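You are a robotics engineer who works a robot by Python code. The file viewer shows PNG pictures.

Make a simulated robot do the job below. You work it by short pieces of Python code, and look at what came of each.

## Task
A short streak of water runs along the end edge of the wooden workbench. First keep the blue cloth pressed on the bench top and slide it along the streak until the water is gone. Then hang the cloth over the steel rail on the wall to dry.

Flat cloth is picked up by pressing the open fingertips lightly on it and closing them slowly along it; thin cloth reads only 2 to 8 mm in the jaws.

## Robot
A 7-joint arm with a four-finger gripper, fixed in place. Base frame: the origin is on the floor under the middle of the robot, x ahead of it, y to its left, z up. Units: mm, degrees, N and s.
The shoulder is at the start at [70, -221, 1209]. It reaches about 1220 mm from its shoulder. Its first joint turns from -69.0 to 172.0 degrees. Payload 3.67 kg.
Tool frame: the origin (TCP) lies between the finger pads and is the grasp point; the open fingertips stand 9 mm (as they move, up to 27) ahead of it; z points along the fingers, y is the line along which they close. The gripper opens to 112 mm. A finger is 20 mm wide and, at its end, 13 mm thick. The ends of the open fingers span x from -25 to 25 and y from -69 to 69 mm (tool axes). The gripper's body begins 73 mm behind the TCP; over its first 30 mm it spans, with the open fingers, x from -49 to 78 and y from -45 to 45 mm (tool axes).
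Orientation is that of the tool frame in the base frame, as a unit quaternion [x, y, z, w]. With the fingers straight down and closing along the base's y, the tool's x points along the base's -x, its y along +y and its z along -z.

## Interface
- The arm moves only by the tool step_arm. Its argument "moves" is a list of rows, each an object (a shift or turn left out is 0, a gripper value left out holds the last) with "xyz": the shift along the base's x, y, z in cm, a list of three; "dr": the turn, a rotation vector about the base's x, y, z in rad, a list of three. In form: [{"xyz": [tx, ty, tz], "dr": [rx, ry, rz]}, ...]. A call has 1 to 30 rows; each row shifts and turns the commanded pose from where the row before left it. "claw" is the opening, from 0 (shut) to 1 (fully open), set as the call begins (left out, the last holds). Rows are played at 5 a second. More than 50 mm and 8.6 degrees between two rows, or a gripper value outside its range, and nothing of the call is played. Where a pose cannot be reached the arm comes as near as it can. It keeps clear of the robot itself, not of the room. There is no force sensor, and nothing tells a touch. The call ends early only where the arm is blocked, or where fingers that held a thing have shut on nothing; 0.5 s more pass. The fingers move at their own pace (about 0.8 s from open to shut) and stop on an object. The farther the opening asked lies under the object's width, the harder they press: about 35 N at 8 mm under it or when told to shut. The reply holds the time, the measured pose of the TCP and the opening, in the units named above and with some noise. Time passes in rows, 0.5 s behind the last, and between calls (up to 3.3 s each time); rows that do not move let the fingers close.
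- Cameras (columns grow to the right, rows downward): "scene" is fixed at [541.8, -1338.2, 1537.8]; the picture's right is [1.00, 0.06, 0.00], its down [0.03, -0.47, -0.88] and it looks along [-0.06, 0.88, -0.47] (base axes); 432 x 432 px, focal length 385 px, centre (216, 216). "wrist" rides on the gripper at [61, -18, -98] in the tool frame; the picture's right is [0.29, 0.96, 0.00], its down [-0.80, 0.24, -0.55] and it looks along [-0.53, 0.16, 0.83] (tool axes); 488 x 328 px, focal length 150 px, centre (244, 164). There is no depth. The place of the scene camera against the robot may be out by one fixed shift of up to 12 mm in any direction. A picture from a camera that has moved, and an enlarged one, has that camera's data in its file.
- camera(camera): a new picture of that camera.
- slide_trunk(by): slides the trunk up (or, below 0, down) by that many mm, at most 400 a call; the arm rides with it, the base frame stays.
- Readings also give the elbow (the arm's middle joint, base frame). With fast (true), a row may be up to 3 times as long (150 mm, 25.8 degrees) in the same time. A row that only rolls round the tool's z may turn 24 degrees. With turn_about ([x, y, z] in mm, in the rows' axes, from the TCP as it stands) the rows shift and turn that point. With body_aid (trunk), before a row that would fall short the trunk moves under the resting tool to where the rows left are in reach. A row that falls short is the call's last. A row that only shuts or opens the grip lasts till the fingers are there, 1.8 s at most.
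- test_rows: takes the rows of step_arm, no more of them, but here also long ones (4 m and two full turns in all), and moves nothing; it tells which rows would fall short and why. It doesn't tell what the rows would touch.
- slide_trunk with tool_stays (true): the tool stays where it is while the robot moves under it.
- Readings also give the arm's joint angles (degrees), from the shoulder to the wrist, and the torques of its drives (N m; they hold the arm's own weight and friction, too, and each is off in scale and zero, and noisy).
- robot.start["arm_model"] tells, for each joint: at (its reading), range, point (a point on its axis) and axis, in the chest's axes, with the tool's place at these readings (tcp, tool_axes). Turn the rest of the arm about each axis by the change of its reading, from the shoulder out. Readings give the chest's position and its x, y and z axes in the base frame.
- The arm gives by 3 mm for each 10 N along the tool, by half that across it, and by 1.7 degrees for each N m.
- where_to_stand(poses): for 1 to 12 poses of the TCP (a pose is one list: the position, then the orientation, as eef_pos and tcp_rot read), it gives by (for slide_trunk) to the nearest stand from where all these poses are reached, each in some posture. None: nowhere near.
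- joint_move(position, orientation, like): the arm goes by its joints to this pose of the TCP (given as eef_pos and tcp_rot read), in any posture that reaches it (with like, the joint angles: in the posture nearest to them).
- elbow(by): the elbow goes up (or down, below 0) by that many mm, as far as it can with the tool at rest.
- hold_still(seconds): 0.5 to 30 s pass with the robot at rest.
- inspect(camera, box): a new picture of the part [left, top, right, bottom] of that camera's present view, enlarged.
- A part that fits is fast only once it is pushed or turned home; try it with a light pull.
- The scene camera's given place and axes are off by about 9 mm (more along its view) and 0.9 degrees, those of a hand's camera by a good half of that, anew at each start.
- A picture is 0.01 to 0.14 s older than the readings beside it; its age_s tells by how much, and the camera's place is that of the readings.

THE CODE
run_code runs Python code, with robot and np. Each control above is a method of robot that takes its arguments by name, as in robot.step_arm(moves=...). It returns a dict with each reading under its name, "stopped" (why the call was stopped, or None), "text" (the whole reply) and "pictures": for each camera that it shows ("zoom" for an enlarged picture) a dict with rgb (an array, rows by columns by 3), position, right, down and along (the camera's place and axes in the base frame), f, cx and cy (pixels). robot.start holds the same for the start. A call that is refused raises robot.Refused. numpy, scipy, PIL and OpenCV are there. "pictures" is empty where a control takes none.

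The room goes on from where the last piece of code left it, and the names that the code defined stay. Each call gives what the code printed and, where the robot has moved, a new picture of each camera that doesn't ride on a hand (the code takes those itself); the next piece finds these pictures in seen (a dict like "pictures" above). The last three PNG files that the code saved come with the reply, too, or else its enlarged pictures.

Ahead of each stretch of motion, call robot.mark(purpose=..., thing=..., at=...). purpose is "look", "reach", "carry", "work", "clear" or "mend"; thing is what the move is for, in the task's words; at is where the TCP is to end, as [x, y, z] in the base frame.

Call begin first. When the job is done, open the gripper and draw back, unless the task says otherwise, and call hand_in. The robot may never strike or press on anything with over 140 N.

Request:
begin()

```text
The code runs in /workdir/runs/start0.
t: 0.0
eef_pos: [427.4, -595.6, 1425.6]
tcp_rot: [0.0, 1.0, 0.0, 0.0]
gripper_width: 111.9
joint angles: [169.6, -7.2, -57.9, 103.3, 12.9, -77.4, -60.2]
joint torques: [19.03, -10.31, -4.34, -17.5, -0.12, -0.04, 0.21]
elbow: [185.1, -184.8, 1716.4]
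trunk travel left (down, up): [-657.0, 183.0]
chest position: [-1.0, -0.8, 1208.5]
chest axes: [[1.0, 0.0004, -0.0001], [-0.0004, 1.0, 0.0004], [0.0001, -0.0004, 1.0]]
at 0 s; pictures: scene
```

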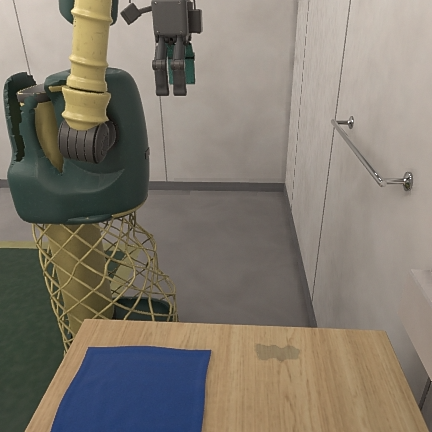

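```python
from PIL import Image
import json
print({k:(v if k!='pictures' else None) for k,v in robot.start.items()})
def save(p,name,s=2):
    im=Image.fromarray(np.asarray(p['rgb']).astype(np.uint8)); im=im.resize((im.width*s,im.height*s),Image.LANCZOS); im.save(name)
def info(p): return {k:v for k,v in p.items() if k!='rgb'}
r=robot.camera(camera='scene'); S0=r['pictures']['scene']; print(info(S0)); save(S0,'s0.png')
r=robot.camera(camera='wrist'); W0=r['pictures']['wrist']; print(info(W0)); save(W0,'w0.png')
```

```text
{'stopped': None, 'text': 't: 0.0\neef_pos: [427.4, -595.6, 1425.6]\ntcp_rot: [0.0, 1.0, 0.0, 0.0]\ngripper_width: 111.9\njoint angles: [169.6, -7.2, -57.9, 103.3, 12.9, -77.4, -60.2]\njoint torques: [19.03, -10.31, -4.34, -17.5, -0.12, -0.04, 0.21]\nelbow: [185.1, -184.8, 1716.4]\ntrunk travel left (down, up): [-657.0, 183.0]\nchest position: [-1.0, -0.8, 1208.5]\nchest axes: [[1.0, 0.0004, -0.0001], [-0.0004, 1.0, 0.0004], [0.0001, -0.0004, 1.0]]', 't': 0.0, 'eef_pos': [427.4, -595.6, 1425.6], 'tcp_rot': [0.0, 1.0, 0.0, 0.0], 'gripper_width': 111.9, 'joint angles': [169.6, -7.2, -57.9, 103.3, 12.9, -77.4, -60.2], 'joint torques': [19.03, -10.31, -4.34, -17.5, -0.12, -0.04, 0.21], 'elbow': [185.1, -184.8, 1716.4], 'trunk travel left (down, up)': [-657.0, 183.0], 'chest position': [-1.0, -0.8, 1208.5], 'chest axes': [[1.0, 0.0004, -0.0001], [-0.0004, 1.0, 0.0004], [0.0001, -0.0004, 1.0]], 'pictures': None, 'arm_model': {'at': [169.6, -7.16, -57.89, 103.29, 12.93, -77.41, -60.23], 'range': [[-66.0, 170.0], [-23.0, 147.0], [-147.0, 147.0], [2.0, 144.0], [-164.0, 164.0], [-115.0, 115.0], [-172.0, 172.0]], 'point': [[69.9, -135.7, 0.1], [69.9, -221.0, 0.2], [97.8, -201.5, 152.4], [182.8, -186.7, 507.9], [268.4, -319.4, 509.5], [427.1, -595.8, 438.8], [427.1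, -595.8, 383.8]], 'axis': [[0.0, -1.0, 0.0004], [0.9836, -0.0001, -0.1805], [0.1791, 0.125, 0.9759], [0.8212, 0.5273, -0.2182], [0.4861, -0.8467, -0.2164], [-0.8673, -0.4979, -0.0003], [0.0011, -0.0013, -1.0]], 'slides': [False, False, False, False, False, False, False], 'tcp': [427.3, -596.1, 217.3], 'tool_axes': [[-1.0, -0.0015, -0.0011], [-0.0015, 1.0, -0.0013], [0.0011, -0.0013, -1.0]]}}
{'position': array([  541.8, -1338.2,  1537.8]), 'right': array([0.998 , 0.0628, 0.    ]), 'down': array([ 0.0297, -0.4724, -0.8809]), 'along': array([-0.0553,  0.8791, -0.4734]), 'f': 384.8, 'cx': 216.0, 'cy': 216.0, 'age_s': 0.102}
{'position': array([ 366.6, -616.4, 1523.3]), 'right': array([-2.875e-01,  9.578e-01, -6.000e-04]), 'down': array([0.7977, 0.2398, 0.5534]), 'along': array([ 0.5301,  0.1587, -0.8329]), 'f': 149.5, 'cx': 244.0, 'cy': 164.0, 'age_s': 0.101}
at 0 s; pictures: s0.png, w0.png
```

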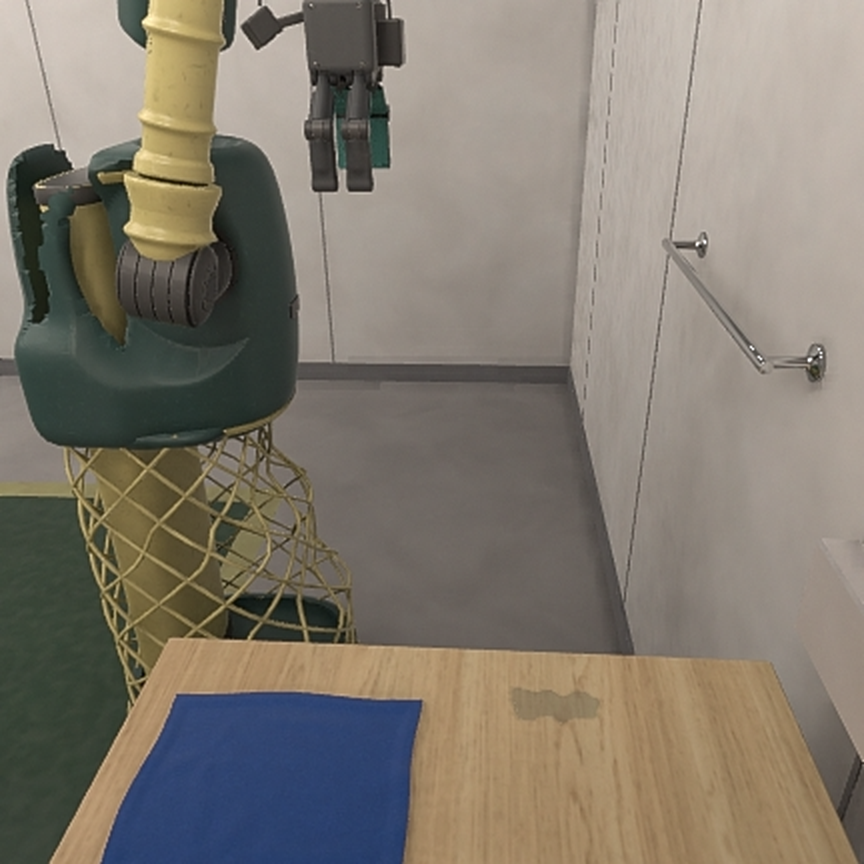

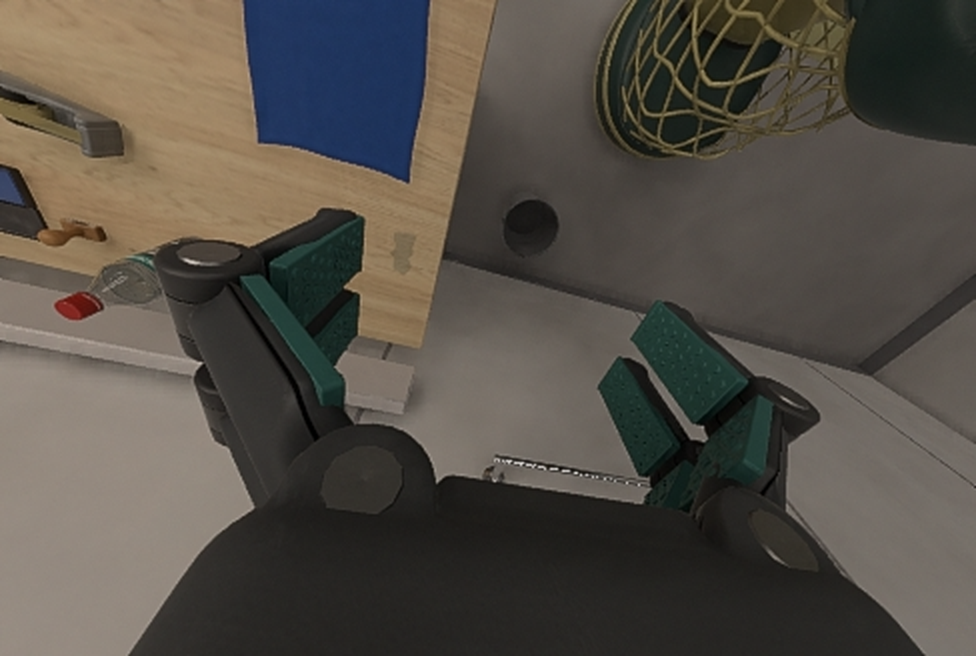

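```python
def zoom(cam,box,name):
    r=robot.inspect(camera=cam,box=box); p=r['pictures']['zoom']; print(name,p['rgb'].shape,info(p)); save(p,name,1 if p['rgb'].shape[0]>600 else 2); return p
Z1=zoom('scene',[10,230,226,432],'z1.png')
Z2=zoom('scene',[230,280,400,410],'z2.png')
Z3=zoom('scene',[315,100,425,210],'z3.png')
```

```text
z1.png (432, 432, 3) {'position': array([  541.8, -1338.2,  1537.8]), 'right': array([0.998 , 0.0628, 0.    ]), 'down': array([ 0.0297, -0.4724, -0.8809]), 'along': array([-0.0553,  0.8791, -0.4734]), 'f': 769.6, 'cx': 412.0, 'cy': 0.0, 'age_s': 0.102}
z2.png (432, 432, 3) {'position': array([  541.8, -1338.2,  1537.8]), 'right': array([0.998 , 0.0628, 0.    ]), 'down': array([ 0.0297, -0.4724, -0.8809]), 'along': array([-0.0553,  0.8791, -0.4734]), 'f': 977.9, 'cx': -35.6, 'cy': -111.8, 'age_s': 0.102}
z3.png (432, 432, 3) {'position': array([  541.8, -1338.2,  1537.8]), 'right': array([0.998 , 0.0628, 0.    ]), 'down': array([ 0.0297, -0.4724, -0.8809]), 'along': array([-0.0553,  0.8791, -0.4734]), 'f': 1511.3, 'cx': -388.8, 'cy': 455.6, 'age_s': 0.102}
at 0 s; pictures: z1.png, z2.png, z3.png
```

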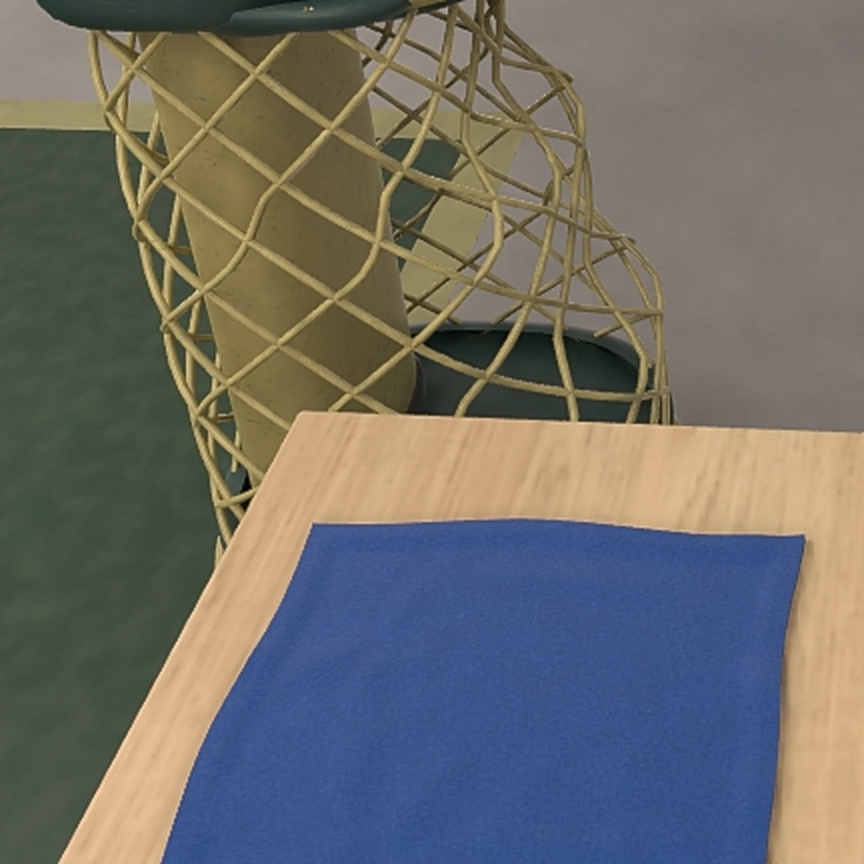

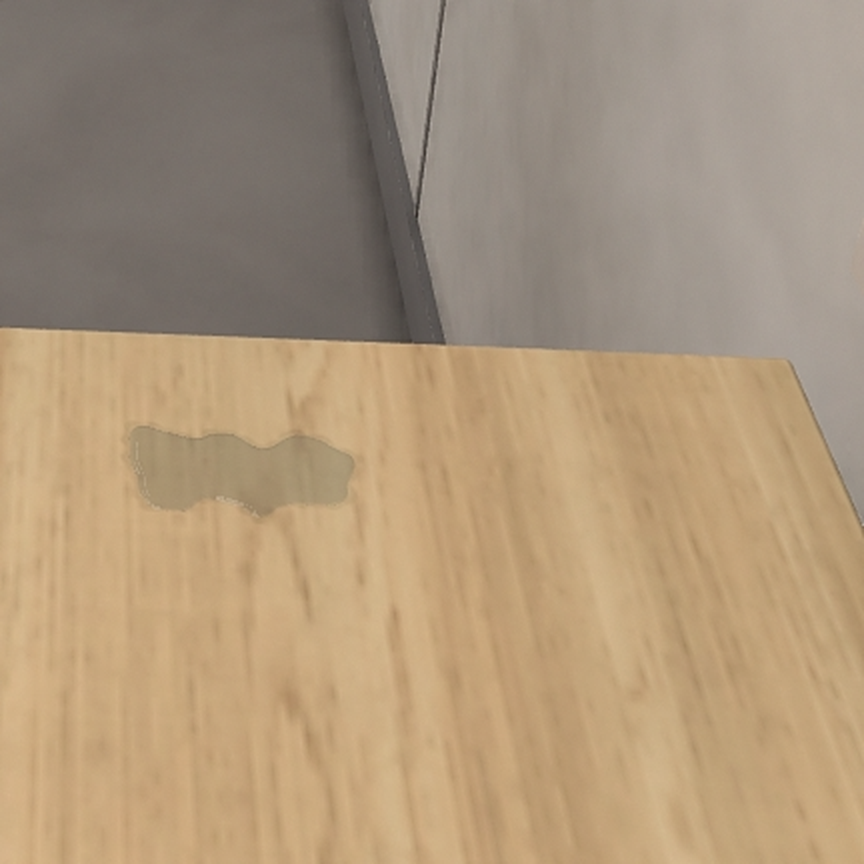

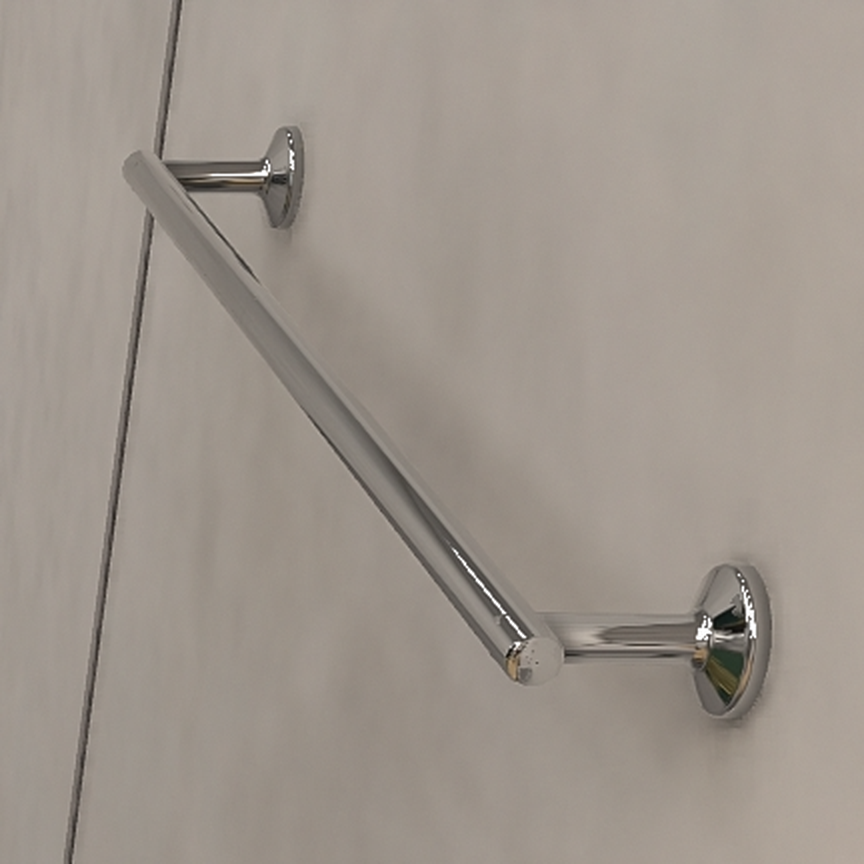

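```python
Y1=zoom('wrist',[110,0,270,110],'y1.png')
Y2=zoom('wrist',[160,100,280,210],'y2.png')
Y3=zoom('wrist',[230,200,340,270],'y3.png')
```

```text
y1.png (328, 488, 3) {'position': array([ 366.6, -616.4, 1523.3]), 'right': array([-2.875e-01,  9.578e-01, -6.000e-04]), 'down': array([0.7977, 0.2398, 0.5534]), 'along': array([ 0.5301,  0.1587, -0.8329]), 'f': 445.9, 'cx': 405.0, 'cy': 489.0, 'age_s': 0.101}
y2.png (328, 488, 3) {'position': array([ 366.6, -616.4, 1523.3]), 'right': array([-2.875e-01,  9.578e-01, -6.000e-04]), 'down': array([0.7977, 0.2398, 0.5534]), 'along': array([ 0.5301,  0.1587, -0.8329]), 'f': 445.9, 'cx': 315.6, 'cy': 190.8, 'age_s': 0.101}
y3.png (328, 488, 3) {'position': array([ 366.6, -616.4, 1523.3]), 'right': array([-2.875e-01,  9.578e-01, -6.000e-04]), 'down': array([0.7977, 0.2398, 0.5534]), 'along': array([ 0.5301,  0.1587, -0.8329]), 'f': 663.4, 'cx': 62.1, 'cy': -151.0, 'age_s': 0.101}
at 0 s; pictures: y1.png, y2.png, y3.png
```

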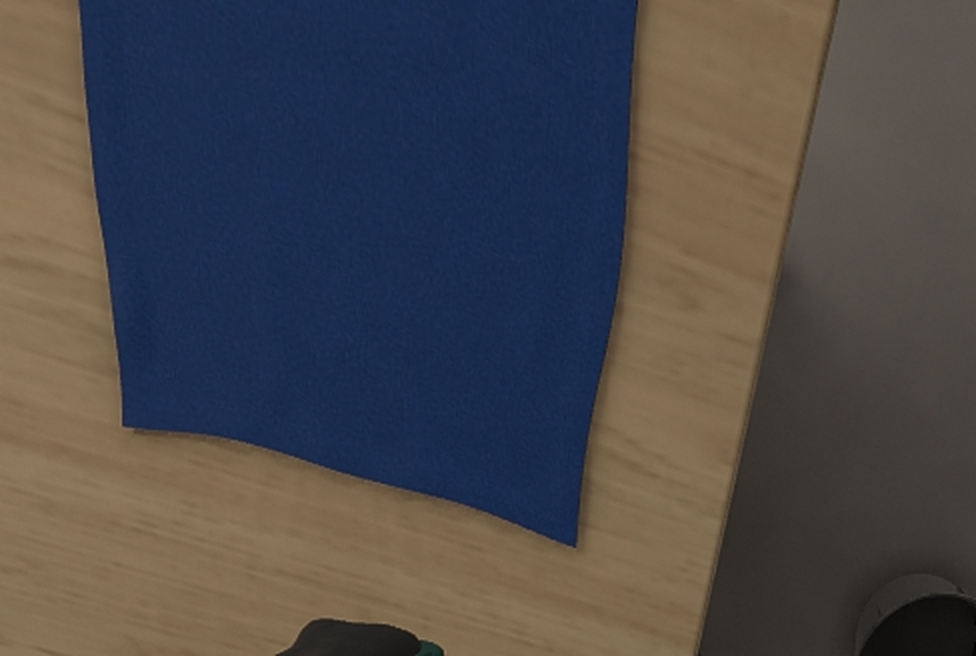

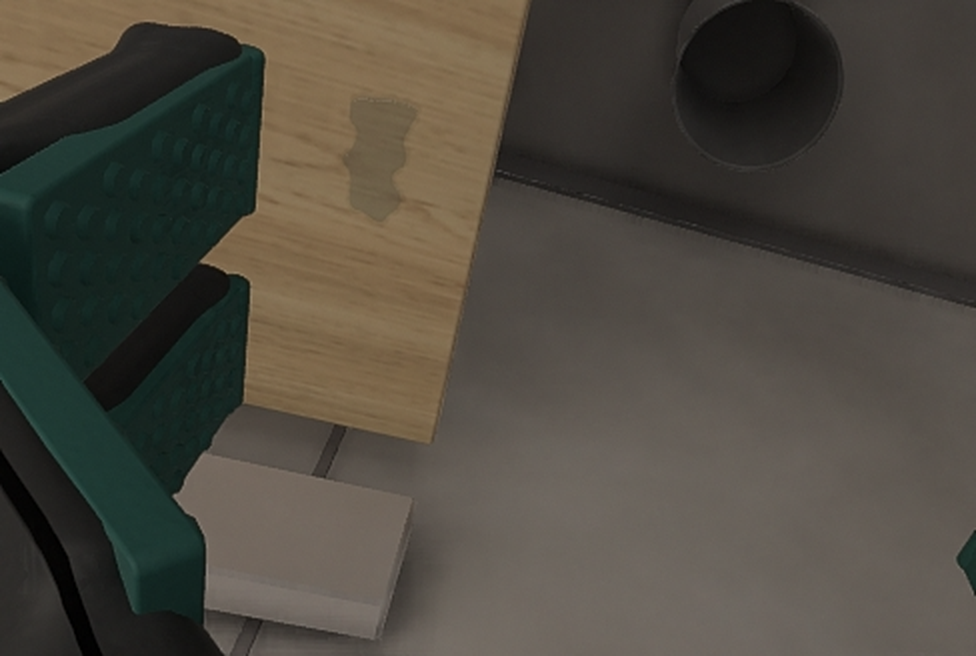

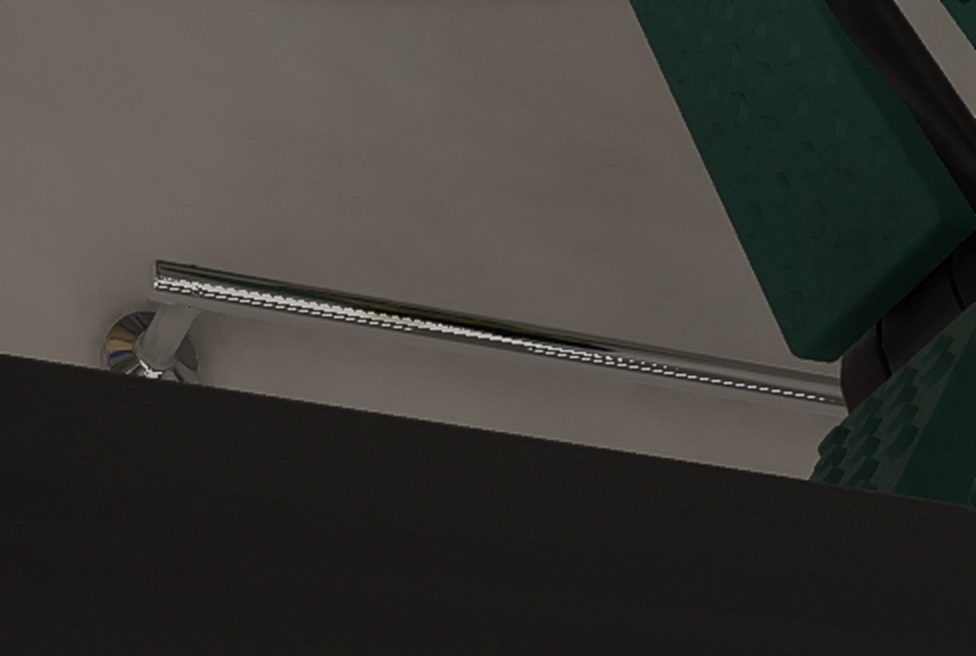

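```python
def ray(p,u,v,s=2):
    u=u/s; v=v/s
    d=np.array(p['along'])+np.array(p['right'])*(u-p['cx'])/p['f']+np.array(p['down'])*(v-p['cy'])/p['f']
    return np.array(p['position'],float), d/np.linalg.norm(d)
def tri(*rays):
    A=np.zeros((3,3));b=np.zeros(3)
    for o,d in rays:
        M=np.eye(3)-np.outer(d,d);A+=M;b+=M@o
    x=np.linalg.solve(A,b)
    return x.round(1),[round(float(np.linalg.norm(np.cross(x-o,d))),1) for o,d in rays]
def onz(r,z):
    o,d=r; return (o+d*(z-o[2])/d[2]).round(1)
def onax(r,ax,val):
    o,d=r; return (o+d*(val-o[ax])/d[ax]).round(1)
def proj(p,X,s=2):
    v=np.array(X,float)-p['position']; z=v@p['along']
    return np.array([p['cx']+p['f']*(v@p['right'])/z, p['cy']+p['f']*(v@p['down'])/z])*s
print('cloth corner',tri(ray(Z1,805,535),ray(Y1,577,547)))
print('bench corner',tri(ray(Z2,790,360),ray(Y2,432,442)))
print('streak c1',tri(ray(Z2,137,427),ray(Y2,417,106)))
print('streak c2',tri(ray(Z2,354,462),ray(Y2,382,222)))
print('streak c3',tri(ray(Z2,262,517),ray(Y2,343,158)))
print('rail end',tri(ray(Z3,537,661),ray(Y3,156,281)))
print('rail mount',tri(ray(Z3,738,641),ray(Y3,152,358)))
print('shelf corner',tri(ray(S0,822,540),ray(Y2,383,607)),tri(ray(S0,822,540),ray(Y2,413,498)))
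```

```text
cloth corner (array([ 494.1, -737.4,  882.1]), [0.5, 0.5])
bench corner (array([ 895.8, -648.2,  874.3]), [0.1, 0.1])
streak c1 (array([ 594. , -710. ,  876.9]), [0.3, 0.3])
streak c2 (array([ 689.2, -722.1,  876.4]), [1.9, 1.9])
streak c3 (array([ 646. , -756.6,  878.5]), [1.3, 1.3])
rail end (array([ 900. , -441.1, 1160.2]), [2.6, 2.6])
rail mount (array([ 967.5, -421.9, 1158.8]), [0.5, 0.5])
shelf corner (array([ 914.2, -648.8, 1052.7]), [2.5, 2.5]) (array([ 888.1, -644.2, 1018.3]), [39.5, 39.5])
at 0 s; pictures: none, as the robot has not moved
```

```python
zt=877
for n,r in dict(cA=ray(Z1,313,523),cB=ray(Z1,805,535),cB2=ray(Y1,577,547),cC=ray(Y1,123,427),c_l=ray(Z1,162,862),c_r=ray(Z1,768,862),wtopL=ray(Y1,80,1),wtopR=ray(Y1,637,1)).items(): print(n,onz(r,zt+4))
for n,r in dict(bA=ray(Z1,300,411),bB=ray(Z2,790,360),bl=ray(Z1,60,862),br=ray(S0,858,862),we=ray(Y1,838,1),we2=ray(Y1,700,655)).items(): print(n,onz(r,zt))
for uv in [(137,427),(131,445),(150,507),(182,511),(262,517),(345,502),(354,462),(300,436),(225,435)]: print('streak',onz(ray(Z2,*uv),zt))
print('rail far',onz(ray(Z3,137,166),1160),'far mount',onz(ray(Z3,290,176),1160))
print('rail w',onz(ray(Y3,156,281),1160),onz(ray(Y3,840,396),1160))
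for n,uv in dict(stap=(120,150),stamp=(103,232),bottle=(190,245),phone=(45,230)).items(): print(n,onz(ray(W0,*uv),zt))
print('wall floor',onz(ray(W0,447,262),80),onz(ray(W0,860,372),80),onz(ray(S0,570,367),80),onz(ray(S0,636,650),80))
print('bin',onz(ray(W0,531,228),250))
```

```text
cA [ 221.8 -745.1  881. ]
cB [ 493.5 -736.5  881. ]
cB2 [ 494.9 -737.5  881. ]
cC [  508.1 -1014.2   881. ]
c_l [ 223.9 -939.   881. ]
c_r [ 490.9 -922.2  881. ]
wtopL [  318.2 -1012.9   881. ]
wtopR [ 238.  -745.8  881. ]
bA [ 180.8 -656.   877. ]
bB [ 894.5 -650.9  877. ]
bl [ 176.8 -939.4  877. ]
br [ 893.4 -893.4  877. ]
we [ 208.2 -649.6  877. ]
we2 [ 539.6 -645.4  877. ]
streak [ 594.2 -710.   877. ]
streak [ 591.3 -720.4  877. ]
streak [ 598.3 -753.8  877. ]
streak [ 611.7 -755.   877. ]
streak [ 645.  -756.1  877. ]
streak [ 680.6 -745.9  877. ]
streak [ 687.2 -723.9  877. ]
streak [ 665.4 -710.7  877. ]
streak [ 632.6 -712.2  877. ]
rail far [ 894.7  157.8 1160. ] far mount [ 964.6  143.3 1160. ]
rail w [ 904.8 -439.6 1160. ] [ 899.2  -79.2 1160. ]
stap [  594.2 -1263.4   877. ]
stamp [  778.9 -1353.4   877. ]
bottle [  756.8 -1181.8   877. ]
phone [  809.6 -1470.3   877. ]
wall floor [ 961.2 -655.    80. ] [ 922.6 2042.3   80. ] [ 984.4 2060.6   80. ] [980.7 198.3  80. ]
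bin [ 644.2 -345.9  250. ]
at 0 s; pictures: none, as the robot has not moved
```

```python
from scipy.spatial.transform import Rotation as Rot
R0=Rot.from_quat([0,1,0,0])
Rg=Rot.from_euler('z',-90,degrees=True)*R0
print(Rg.as_matrix().round(2),Rg.as_quat())
def Rt(t): return Rot.from_euler('y',-t,degrees=True)*Rg
print(Rt(45).as_matrix().round(2))
rows=[dict(xyz=[1.3,-28.1,-41.6],dr=[0,0,-np.pi/2]),dict(xyz=[0,0,-11]),dict(xyz=[9,14.4,0]),dict(xyz=[22,0,0]),dict(xyz=[0,0,30]),dict(xyz=[5,59,25],dr=[0,-np.pi/4,0]),dict(xyz=[12,0,0]),dict(xyz=[0,0,-20]),dict(xyz=[-10,0,-5],dr=[0,np.pi/6,0])]
print(robot.test_rows(moves=rows)['text'])
F0a=zoom('wrist',[270,130,400,250],'f0a.png')
F0b=zoom('wrist',[100,90,220,200],'f0b.png')
F0s=zoom('scene',[115,0,225,110],'f0s.png')
```

```text
[[-0.  1.  0.]
 [ 1.  0.  0.]
 [ 0.  0. -1.]] [0.70710678 0.70710678 0.         0.        ]
[[-0.    0.71  0.71]
 [ 1.    0.    0.  ]
 [-0.    0.71 -0.71]]
would fall short: row 6 (row 6: the arm would meet the robot's body; short by 359.0 mm and 25.0 degrees; another posture of the arm reaches the last pose; with body_aid the robot looks for a place from which the rows are in reach)
f0a.png (328, 488, 3) {'position': array([ 366.6, -616.4, 1523.3]), 'right': array([-2.875e-01,  9.578e-01, -6.000e-04]), 'down': array([0.7977, 0.2398, 0.5534]), 'along': array([ 0.5301,  0.1587, -0.8329]), 'f': 408.8, 'cx': -4.7, 'cy': 92.9, 'age_s': 0.101}
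f0b.png (328, 488, 3) {'position': array([ 366.6, -616.4, 1523.3]), 'right': array([-2.875e-01,  9.578e-01, -6.000e-04]), 'down': array([0.7977, 0.2398, 0.5534]), 'along': array([ 0.5301,  0.1587, -0.8329]), 'f': 445.9, 'cx': 494.5, 'cy': 220.7, 'age_s': 0.101}
f0s.png (432, 432, 3) {'position': array([  541.8, -1338.2,  1537.8]), 'right': array([0.998 , 0.0628, 0.    ]), 'down': array([ 0.0297, -0.4724, -0.8809]), 'along': array([-0.0553,  0.8791, -0.4734]), 'f': 1511.3, 'cx': 396.7, 'cy': 848.3, 'age_s': 0.102}
at 0 s; pictures: scene, f0a.png, f0b.png, f0s.png
```

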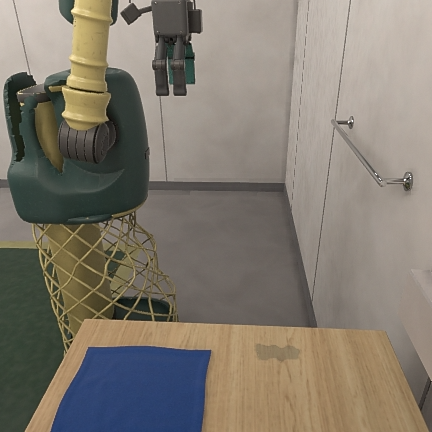

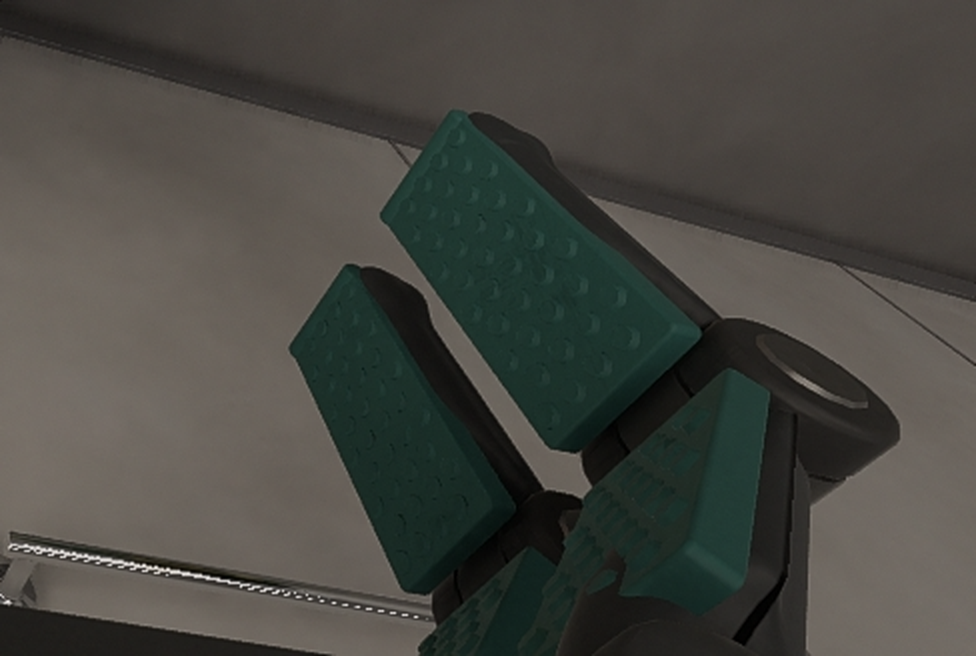

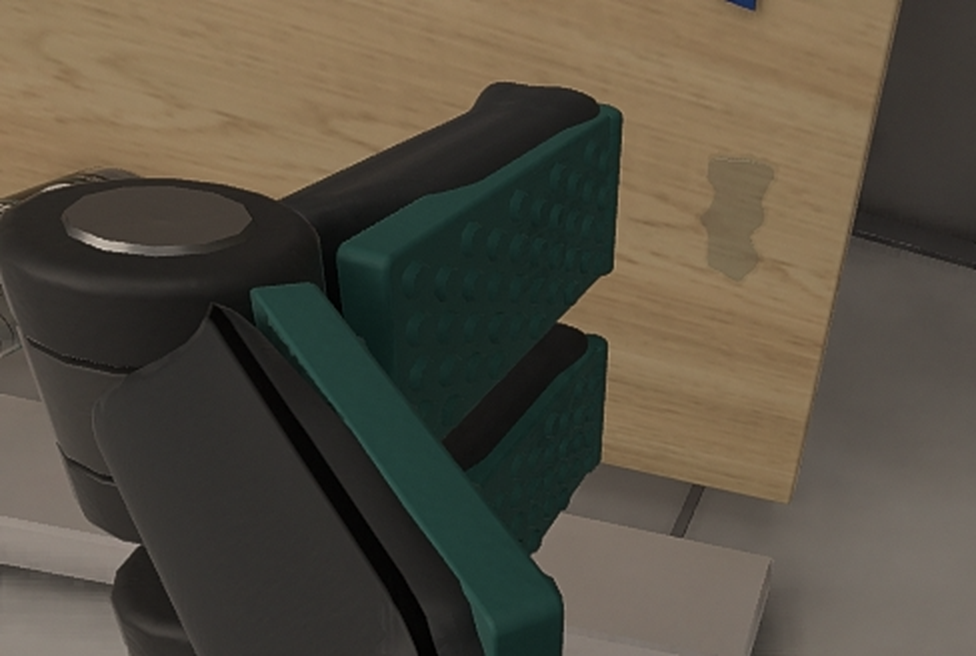

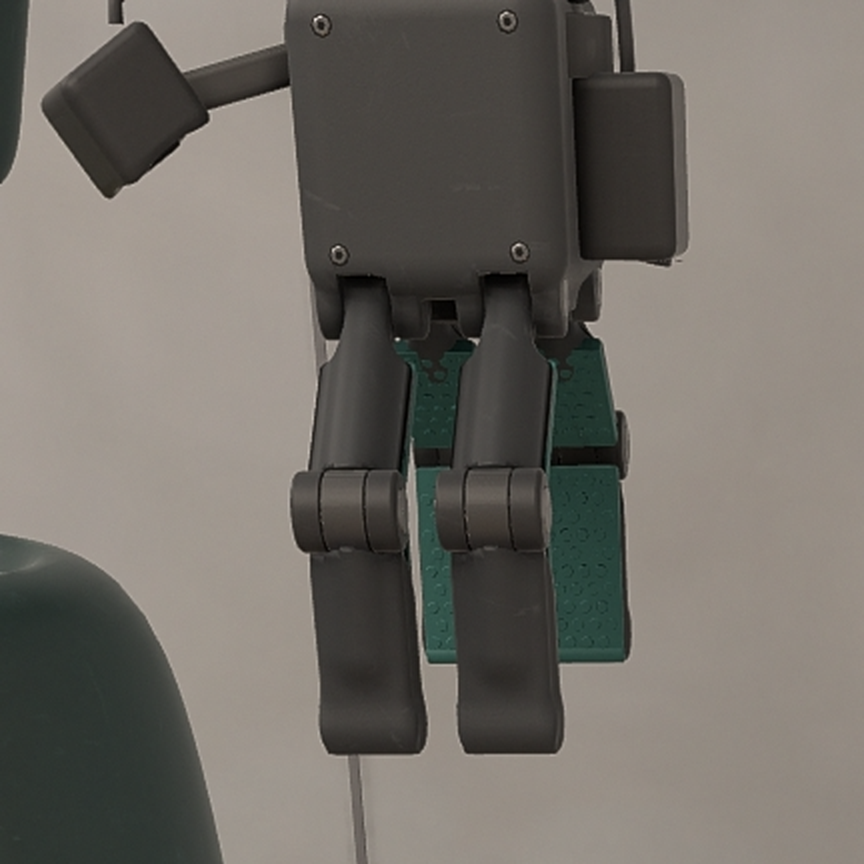

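```python
from scipy.optimize import least_squares
AM=robot.start['arm_model']
q0=np.array(AM['at']); PT=np.array(AM['point']); AX=np.array(AM['axis']); AX/=np.linalg.norm(AX,axis=1)[:,None]
RNG=np.array(AM['range']); chest=np.array(robot.start['chest position'])
def fk(q,ch=None):
    ch=chest if ch is None else ch
    R=np.eye(3);t=np.zeros(3);pts=[]
    for i in range(7):
        pts.append(R@PT[i]+t+ch)
        Ri=Rot.from_rotvec(AX[i]*np.radians(q[i]-q0[i])).as_matrix(); ti=PT[i]-Ri@PT[i]
        t=R@ti+t; R=R@Ri
    return R@np.array(AM['tcp'])+t+ch, Rot.from_matrix(R@np.array(AM['tool_axes']).T), np.array(pts)
def ik(p,R,qi,ch=None,w=0.02):
    def f(q):
        pp,RR,_=fk(q,ch); return np.r_[pp-p,300*(RR*R.inv()).as_rotvec(),w*(q-qi)]
    s=least_squares(f,np.clip(qi,RNG[:,0]+1,RNG[:,1]-1),bounds=(RNG[:,0],RNG[:,1]))
    return s.x,np.linalg.norm(s.fun[:6])
np.set_printoptions(suppress=True,precision=1,linewidth=160)
rng=np.random.default_rng(0)
for name,p,R in [('above',[440,-877,1010],Rg),('wipeend',[750,-733,905],Rg),('rail',[925,-200,1430],Rt(45))]:
    print(name); out=[]
    for k in range(40):
        q,e=ik(np.array(p,float),R,rng.uniform(RNG[:,0],RNG[:,1]))
        if e<1 and abs(q[4])<120: out.append((q,fk(q)[2][3]))
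    for q,el in sorted(out,key=lambda a:a[0][0]): print(q,el)
print(robot.where_to_stand(poses=[[440,-877,900,*Rg.as_quat()],[750,-733,905,*Rg.as_quat()],[925,-200,1430,*Rt(45).as_quat()],[850,-200,1200,*Rt(15).as_quat()]])['text'])
```

```text
above
[ -56.4   74.8 -111.1   91.   -98.3 -101.6   76.6] [ -10.  -732.5 1140.5]
[ -39.2   72.3 -121.9   91.  -103.9 -107.3   75.4] [   2.9 -726.7 1097.2]
[-34.3 147.  124.6  91.   17.  -45.4  17.1] [ 322.5 -530.  1543.8]
[ -21.4   67.8 -130.7   91.1   67.7  115.  -107.3] [  29.  -713.8 1041.1]
[ -5.5 128.7 135.3  91.  -38.4 -51.2  56.9] [ 124.2 -643.6 1509.8]
[ 30.  111.7 130.1  91.  -70.7 -72.5  73.8] [   6.5 -715.3 1364.2]
[ 34.8 110.3 127.9  91.  -73.1 -74.8  74.6] [   0.2 -719.5 1347.4]
[ 35.1 110.2 127.8  91.  -73.3 -74.9  74.7] [  -0.2 -719.8 1346.1]
[  41.9  108.6  124.3   91.1  103.8   77.8 -104.5] [  -7.1 -724.3 1324.4]
[  49.4  107.1  120.    91.1  101.    80.6 -103.9] [ -12.3 -728.  1302.6]
[  50.6  106.9  119.3   91.1  100.6   81.1 -103.8] [ -13.  -728.5 1299.2]
[  87.8  103.8   94.    91.1   90.6   91.9 -102.8] [ -19.9 -735.4 1214.8]
[ 91.7 103.8  91.3  91.  -90.3 -93.   77.2] [ -19.4 -735.5 1207.1]
[  93.   103.8   90.4   91.1   89.4   93.3 -102.8] [ -19.4 -735.5 1204.6]
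[104.5 104.   82.1  91.  -93.3 -96.2  77.1] [ -17.2 -735.1 1181.5]
[108.5 104.1  79.3  91.  -94.3 -97.3  77.1] [ -16.1 -734.8 1173.3]
[113.1  19.4 -76.   91.   67.  -69.2 -13.4] [ 512.5 -427.8 1388.8]
[134.5  27.1 -61.8  91.   37.9 -51.    2.5] [ 400.7 -486.9 1510.9]
[146.4  33.4 -55.   91.   15.7 -45.2  18. ] [ 317.8 -532.7 1545. ]
[ 151.   110.    52.6   91.1   71.7  111.4 -105.8] [  15.5 -720.5 1066.7]
[152.1  36.8 -52.1  91.    3.7 -44.1  26.8] [ 275.5 -556.4 1550.8]
[154.7  38.5 -50.9  91.   -1.9 -44.1  30.9] [ 256.  -567.5 1551. ]
[167.9  47.1 -46.1  91.  -27.7 -47.7  49.7] [ 164.  -620.3 1530.9]
[170.   48.5 -45.6  91.  -31.4 -48.7  52.2] [ 150.5 -628.2 1524.7]
[170.   48.5 -45.6  91.  -31.4 -48.7  52.2] [ 150.5 -628.2 1524.7]
wipeend
[ -66.   114.4 -137.3   71.3  -71.8  -69.9   88.3] [ 296.6 -685.1 1280.8]
[ -66.   114.4 -137.3   71.3  108.2   69.9  -91.6] [ 296.3 -685.2 1280.7]
[  47.2   62.8  147.    71.3 -113.   -99.9   87.1] [ 277.1 -675.4 1058.1]
[  56.3   67.2  130.3   71.3 -104.6  -94.    89.1] [ 271.2 -690.3 1102.2]
[ 70.1  70.1 108.7  71.3  83.7  87.8 -89.7] [ 270.2 -698.9 1148.6]
[ 70.7  70.1 107.8  71.3  84.   87.6 -89.7] [ 270.3 -699.  1150.4]
[ 76.2   3.2 -99.8  71.3 106.5 -95.4  17.5] [ 572.8 -286.8 1091.8]
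[ 84.3  70.8  88.3  71.3  90.5  82.7 -89.5] [ 273.4 -700.8 1187.3]
[ 85.5  70.8  86.6  71.3  91.1  82.2 -89.5] [ 273.9 -700.7 1190.6]
[  89.4    3.1  -81.    71.3  -92.3   81.3 -164.3] [ 586.1 -285.8 1197.4]
[ 91.7  70.5  77.7  71.3  94.   80.  -89.6] [ 276.5 -700.  1207.1]
[103.5  68.9  60.1  71.3 100.4  75.3 -90.2] [ 284.  -695.5 1241.7]
[104.8  68.6  58.1  71.3 101.2  74.7 -90.3] [ 285.2 -694.6 1246.1]
[108.7  11.5 -51.9  71.3  54.6 -60.   23.4] [ 553.4 -353.8 1348.6]
[108.9  67.5  51.4  71.3 104.   72.7 -90.8] [ 289.4 -691.3 1260.5]
[110.7  13.2 -48.5  71.3  50.  -57.8  25.4] [ 545.3 -366.9 1362.7]
[115.6  18.1 -39.7  71.3  36.6 -52.7  31.9] [ 520.4 -405.1 1393.9]
[116.7  19.4 -37.6  71.3  33.  -51.7  33.8] [ 513.5 -415.3 1400.1]
[122.   60.4  26.2  71.3 118.5  63.6 -94.6] [ 316.3 -665.7 1324.6]
[122.4  59.9  25.1  71.3 -60.7 -63.1  85.1] [ 318.3 -663.8 1327.7]
[122.4  28.1 -24.8  71.3   9.8 -47.7  47.2] [ 467.8 -479.8 1423.2]
[124.5  32.4 -19.   71.3  -1.4 -47.3  54. ] [ 445.3 -510.1 1425.2]
[124.5  32.6 -18.7  71.3  -1.9 -47.3  54.3] [ 444.4 -511.4 1425.2]
[125.4  34.8 -15.7  71.3  -7.6 -47.5  57.7] [ 432.7 -526.8 1424. ]
[125.7  35.9 -14.3  71.3 -10.2 -47.7  59.3] [ 427.4 -533.6 1423. ]
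[127.1  50.4   6.5  71.3 -42.5 -54.7  77.3] [ 358.  -619.5 1381.8]
rail
[-56.7 142.  -97.6  83.5  82.2  74.3 -42.8] [ 432.7 -513.3 1441.7]
[ -55.1  142.2 -100.2   83.4  -96.3  -72.9  137.3] [ 427.6 -511.8 1451.2]
[ -48.   143.8 -111.6   83.4  -89.8  -66.5  137.7] [ 404.6 -501.  1493.2]
[ -41.3  146.6 -122.7   83.4  -82.6  -60.   137.2] [ 381.8 -481.9 1534.3]
[ -40.7  147.  -123.9   83.4  -81.8  -59.2  137.1] [ 379.4 -479.4 1538.6]
[ -40.7  147.  -123.9   83.4  -81.8  -59.2  137.1] [ 379.4 -479.4 1538.6]
[ 85.9  22.6 147.   83.5  39.1 108.  -61.3] [ 557.6 -403.1 1204.3]
[ 87.4  24.6 143.4  83.5  42.5 106.3 -59.2] [ 551.6 -418.5 1216.4]
[ 87.9  25.2 142.3  83.5  43.5 105.7 -58.6] [ 549.7 -423.  1220.2]
[ 94.7  31.3 128.9  83.5  54.5  98.8 -52.5] [ 524.6 -467.6 1269.1]
[ 103.3   35.7  114.1   83.5 -115.6  -91.   132.1] [ 495.7 -497.8 1324.7]
[ 105.2   36.3  110.8   83.5 -113.7  -89.3  132.9] [ 489.3 -502.2 1336.7]
[108.1  37.1 106.1  83.5  69.1  86.8 -46.1] [ 480.  -507.5 1354. ]
[ 118.7   38.2   89.5   83.5 -101.7  -78.1  136.5] [ 447.  -514.9 1415.6]
[137.3  34.1  59.5  83.5  95.8  61.3 -42.6] [ 386.4 -486.8 1526. ]
[140.4  32.4  54.2  83.5  99.5  58.  -43.1] [ 375.4 -475.2 1545.7]
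[142.5  31.   50.4  83.4 -77.6 -55.7 136.3] [ 367.7 -465.3 1559.6]
[153.  -23.  -27.6  83.4  55.8 -41.5  55.1] [ 318.3  -34.  1626.1]
[153.  -23.  -27.6  83.4  55.8 -41.5  55.1] [ 318.3  -34.  1626.1]
[153.  -23.  -27.6  83.4  55.8 -41.5  55.1] [ 318.3  -34.  1626.1]
[155.4  13.8  19.9  83.4 -42.4 -36.  120.7] [ 311.3 -333.9 1656.3]
[157.4 -10.9 -10.8  83.4  27.2 -32.2  72.4] [ 299.  -130.4 1667.4]
[157.8   3.8   7.1  83.4 -15.9 -30.6 103. ] [ 298.2 -252.  1675.8]
by: 0.0
at 0 s; pictures: scene
```

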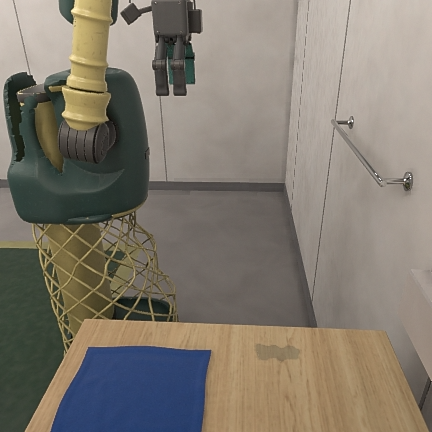

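```python
CP=np.array([427.4,-595.6,1425.6]); CR=R0
def rows_from(poses,p=None,R=None):
    p=CP.copy() if p is None else p; R=CR if R is None else R; rows=[]
    for pp,RR in poses:
        pp=np.array(pp,float)
        rows.append(dict(xyz=[float(v) for v in (pp-p)/10],dr=[float(v) for v in (RR*R.inv()).as_rotvec()])); p=pp;R=RR
    return rows
def line(p1,R1=None,n=10,p=None,R=None,ease=True):
    p=CP if p is None else np.array(p,float); R=CR if R is None else R; R1=R if R1 is None else R1
    rv=(R1*R.inv()).as_rotvec(); out=[]
    for i in range(1,n+1):
        s=i/n
        if ease: s=(1-np.cos(np.pi*s))/2
        out.append((p+(np.array(p1,float)-p)*s,Rot.from_rotvec(rv*s)*R))
    return out
def play(poses,claw=None,**kw):
    global CP,CR,last
    a=dict(moves=rows_from(poses),**kw)
    if claw is not None: a['claw']=float(claw)
    r=robot.step_arm(**a); last=r
    CP=np.array(poses[-1][0],float);CR=poses[-1][1]
    print('t',r['t'],'stopped',r['stopped'],'cmd',CP,'pos',r['eef_pos'],'err',np.array(r['eef_pos'])-CP,'rerr',np.degrees((Rot.from_quat(r['tcp_rot'])*CR.inv()).as_rotvec()),'w',r['gripper_width'])
    print('   q',r['joint angles'],'tau',r['joint torques'],'chest',r['chest position'])
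    return r
def cam(c,name=None):
    p=robot.camera(camera=c)['pictures'][c]
    if name: save(p,name)
    return p
robot.mark(purpose='reach',thing='blue cloth',at=[440,-877,900])
r=play(line([440,-877,1000],Rg,n=18),claw=70/112)
print(r['text']); print(r['pictures'].keys())
W1=cam('wrist','w1.png'); print(info(W1))
```

```text
t 4.5 stopped None cmd [ 440. -877. 1000.] pos [439.6, -876.7, 999.4] err [-0.4  0.3 -0.6] rerr [ 0.  -0.2  0.2] w 70.3
   q [124.7, 23.5, -67.4, 91.2, 53.0, -57.6, -6.9] tau [34.06, -19.49, -13.19, -10.96, -0.11, -0.01, 0.13] chest [-0.8, -1.1, 1208.3]
t: 4.5
eef_pos: [439.6, -876.7, 999.4]
tcp_rot: [0.706, 0.708, 0.001, 0.001]
gripper_width: 70.3
joint angles: [124.7, 23.5, -67.4, 91.2, 53.0, -57.6, -6.9]
joint torques: [34.06, -19.49, -13.19, -10.96, -0.11, -0.01, 0.13]
elbow: [459.7, -461.4, 1460.7]
joints allow a turn about the tool's z of: [190.0, -220.0]
trunk travel left (down, up): [-657.0, 183.0]
chest position: [-0.8, -1.1, 1208.3]
chest axes: [[1.0, 0.0, -0.0002], [0.0, 1.0, 0.0007], [0.0002, -0.0007, 1.0]]
dict_keys([])
{'position': array([ 421.3, -817. , 1098.2]), 'right': array([1. , 0.3, 0. ]), 'down': array([ 0.2, -0.8,  0.6]), 'along': array([ 0.2, -0.5, -0.8]), 'f': 149.5, 'cx': 244.0, 'cy': 164.0, 'age_s': 0.098}
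at 5 s; pictures: scene, w1.png
```

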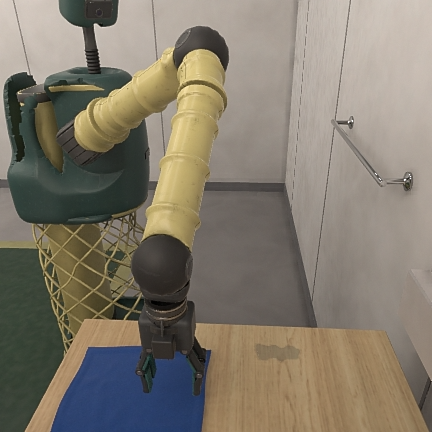

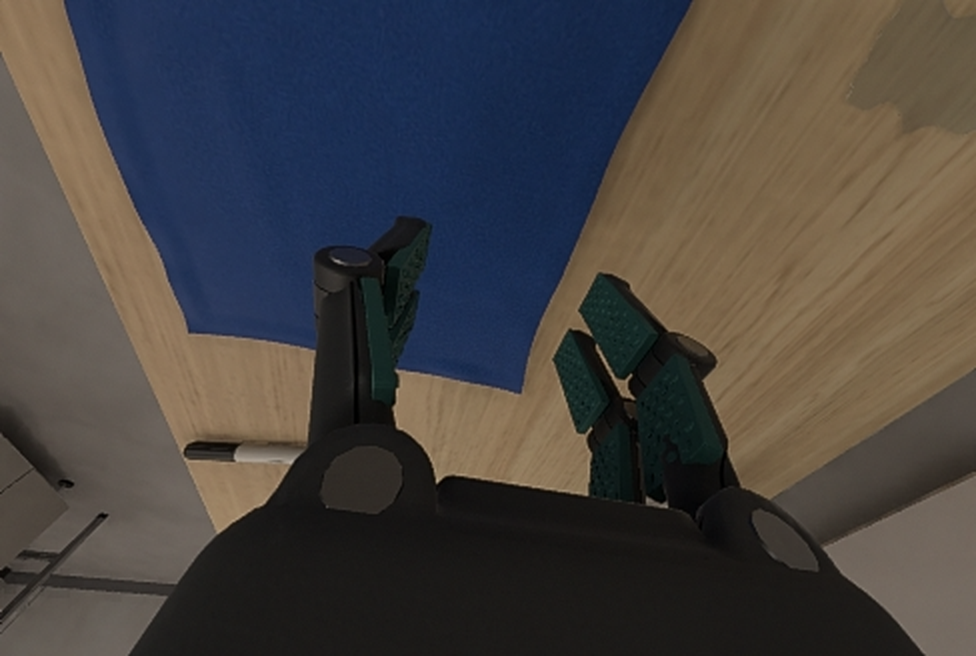

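```python
np.set_printoptions(suppress=True,precision=2,linewidth=160)
G1=zoom('wrist',[240,120,370,230],'g1.png')
G2=zoom('wrist',[368,0,488,80],'g2.png')
G3=zoom('scene',[110,310,230,430],'g3.png')
```

```text
g1.png (328, 488, 3) {'position': array([ 421.3, -817. , 1098.2]), 'right': array([0.96, 0.29, 0.  ]), 'down': array([ 0.24, -0.8 ,  0.55]), 'along': array([ 0.16, -0.53, -0.83]), 'f': 445.9, 'cx': 62.1, 'cy': 131.2, 'age_s': 0.098}
g2.png (328, 488, 3) {'position': array([ 421.3, -817. , 1098.2]), 'right': array([0.96, 0.29, 0.  ]), 'down': array([ 0.24, -0.8 ,  0.55]), 'along': array([ 0.16, -0.53, -0.83]), 'f': 608.2, 'cx': -504.3, 'cy': 666.9, 'age_s': 0.098}
g3.png (432, 432, 3) {'position': array([  541.8, -1338.2,  1537.8]), 'right': array([1.  , 0.06, 0.  ]), 'down': array([ 0.03, -0.47, -0.88]), 'along': array([-0.06,  0.88, -0.47]), 'f': 1385.4, 'cx': 381.6, 'cy': -338.4, 'age_s': 0.1}
at 5 s; pictures: g1.png, g2.png, g3.png
```

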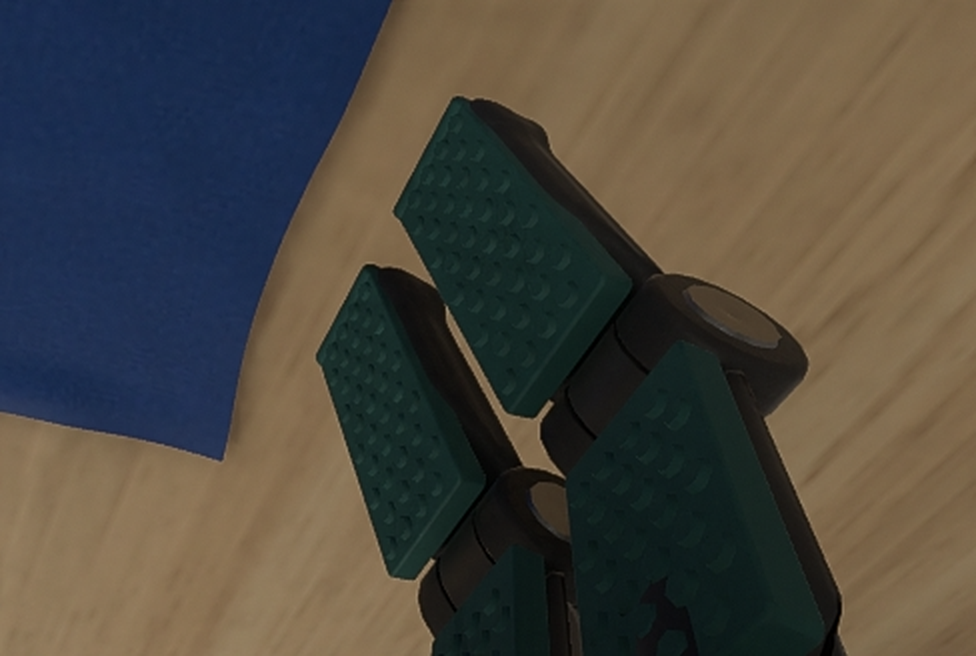

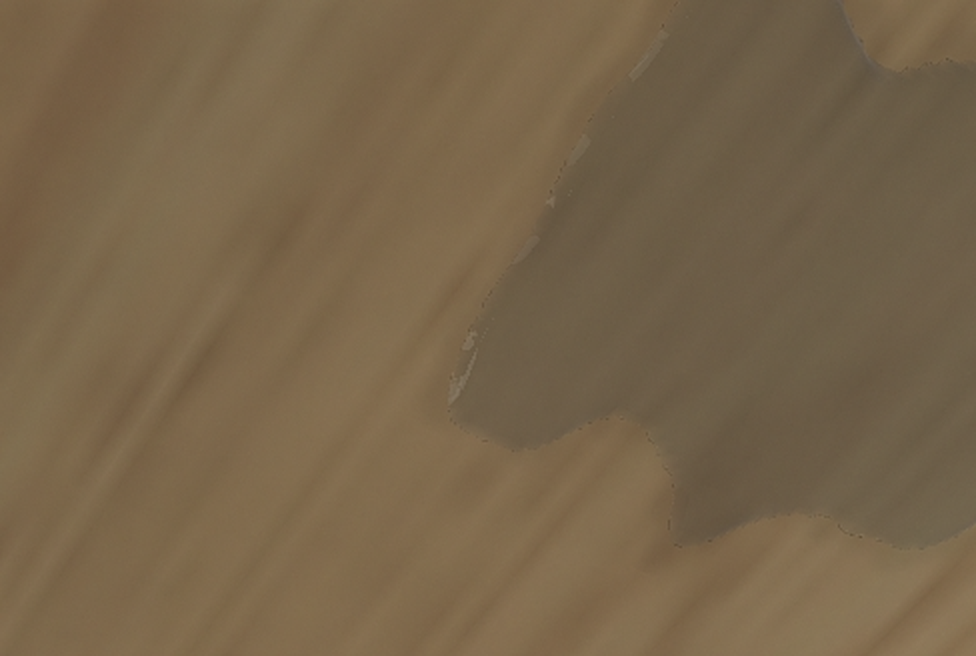

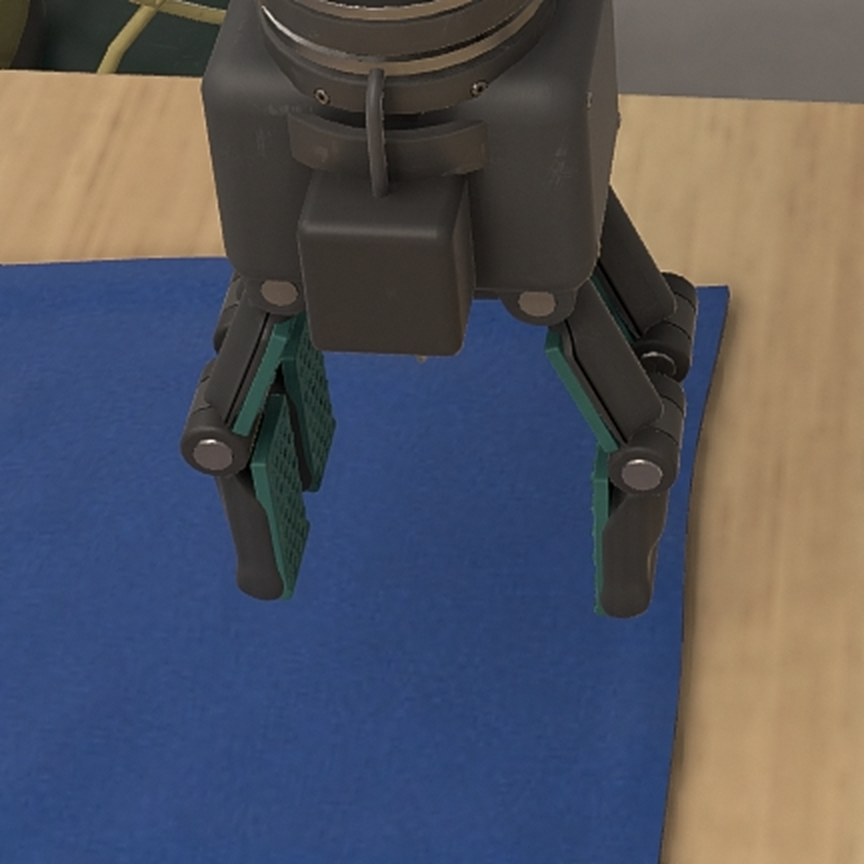

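```python
print('cloth C',tri(ray(Y1,123,427),ray(G1,223,461)))
print('streak c3',tri(ray(Z2,262,517),ray(Y2,343,158),ray(G2,680,545)), tri(ray(Y2,343,158),ray(G2,680,545)))
for uv in [(690,1),(650,75),(612,155),(575,250),(540,325),(521,393),(400,368),(300,346),(189,332),(160,255),(100,125),(66,1)]: print(uv,onz(ray(W1,*uv),881))
# fingertip reach
for uv in [(455,112),(381,215),(347,266),(290,349)]: print('open',onax(ray(F0a,*uv),1,-595.6+56)-[427.4,-595.6,1425.6])
for uv in [(455,98),(394,211),(366,266),(317,357)]: print('70',onax(ray(G1,*uv),0,439.6+35.15)-[439.6,-876.7,999.4])
for uv in [(280,292),(537,302),(212,454),(641,473),(291,598),(597,613)]: print('link',onax(ray(G3,*uv),1,-876.7-26)-[439.6,-876.7,999.4])
print('marker',onz(ray(W1,185,452),885),onz(ray(W1,300,455),885))
```

```text
cloth C (array([ 501.5, -990.1,  917.9]), [1.9, 1.9])
streak c3 (array([ 646.1, -755.2,  887.5]), [7.9, 2.5, 9.0]) (array([ 637.7, -752.3,  903.4]), [1.6, 1.6])
(690, 1) [ 503.5 -735.8  881. ]
(650, 75) [ 500.7 -766.6  881. ]
(612, 155) [ 500.2 -807.3  881. ]
(575, 250) [ 505.1 -869.8  881. ]
(540, 325) [ 505.6 -939.1  881. ]
(521, 393) [  518.7 -1021.6   881. ]
(400, 368) [  396.1 -1023.6   881. ]
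(300, 346) [  305.6 -1023.4   881. ]
(189, 332) [  212.9 -1035.4   881. ]
(160, 255) [ 208.8 -963.5  881. ]
(100, 125) [ 197.8 -882.6  881. ]
(66, 1) [ 202.  -827.2  881. ]
open [-27.6  56.   -1.9]
open [-9.  56.  -2.3]
open [ 1.1 56.  -2. ]
open [19.7 56.  -1.9]
70 [35.2 28.5 -7.1]
70 [35.2 11.2 -7. ]
70 [35.2  2.1 -6.4]
70 [ 35.2 -15.2  -6.3]
link [-33.4 -26.   54.3]
link [ 24.4 -26.   55.2]
link [-54.  -26.    0.1]
link [ 46.5 -26.    1.3]
link [-39.4 -26.  -49.4]
link [ 34.9 -26.  -48.6]
marker [  171.1 -1224.6   885. ] [  300.8 -1191.6   885. ]
at 5 s; pictures: none, as the robot has not moved
```

```python
G4=zoom('wrist',[130,90,250,200],'g4.png')
G5=zoom('wrist',[0,0,180,270],'g5.png')
G6=zoom('scene',[245,320,317,392],'g6.png')
```

```text
g4.png (328, 488, 3) {'position': array([ 421.3, -817. , 1098.2]), 'right': array([0.96, 0.29, 0.  ]), 'down': array([ 0.24, -0.8 ,  0.55]), 'along': array([ 0.16, -0.53, -0.83]), 'f': 445.9, 'cx': 405.0, 'cy': 220.7, 'age_s': 0.098}
g5.png (328, 488, 3) {'position': array([ 421.3, -817. , 1098.2]), 'right': array([0.96, 0.29, 0.  ]), 'down': array([ 0.24, -0.8 ,  0.55]), 'along': array([ 0.16, -0.53, -0.83]), 'f': 181.7, 'cx': 296.4, 'cy': 199.2, 'age_s': 0.098}
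g6.png (432, 432, 3) {'position': array([  541.8, -1338.2,  1537.8]), 'right': array([1.  , 0.06, 0.  ]), 'down': array([ 0.03, -0.47, -0.88]), 'along': array([-0.06,  0.88, -0.47]), 'f': 2308.9, 'cx': -174.0, 'cy': -624.0, 'age_s': 0.1}
at 5 s; pictures: g4.png, g5.png, g6.png
```

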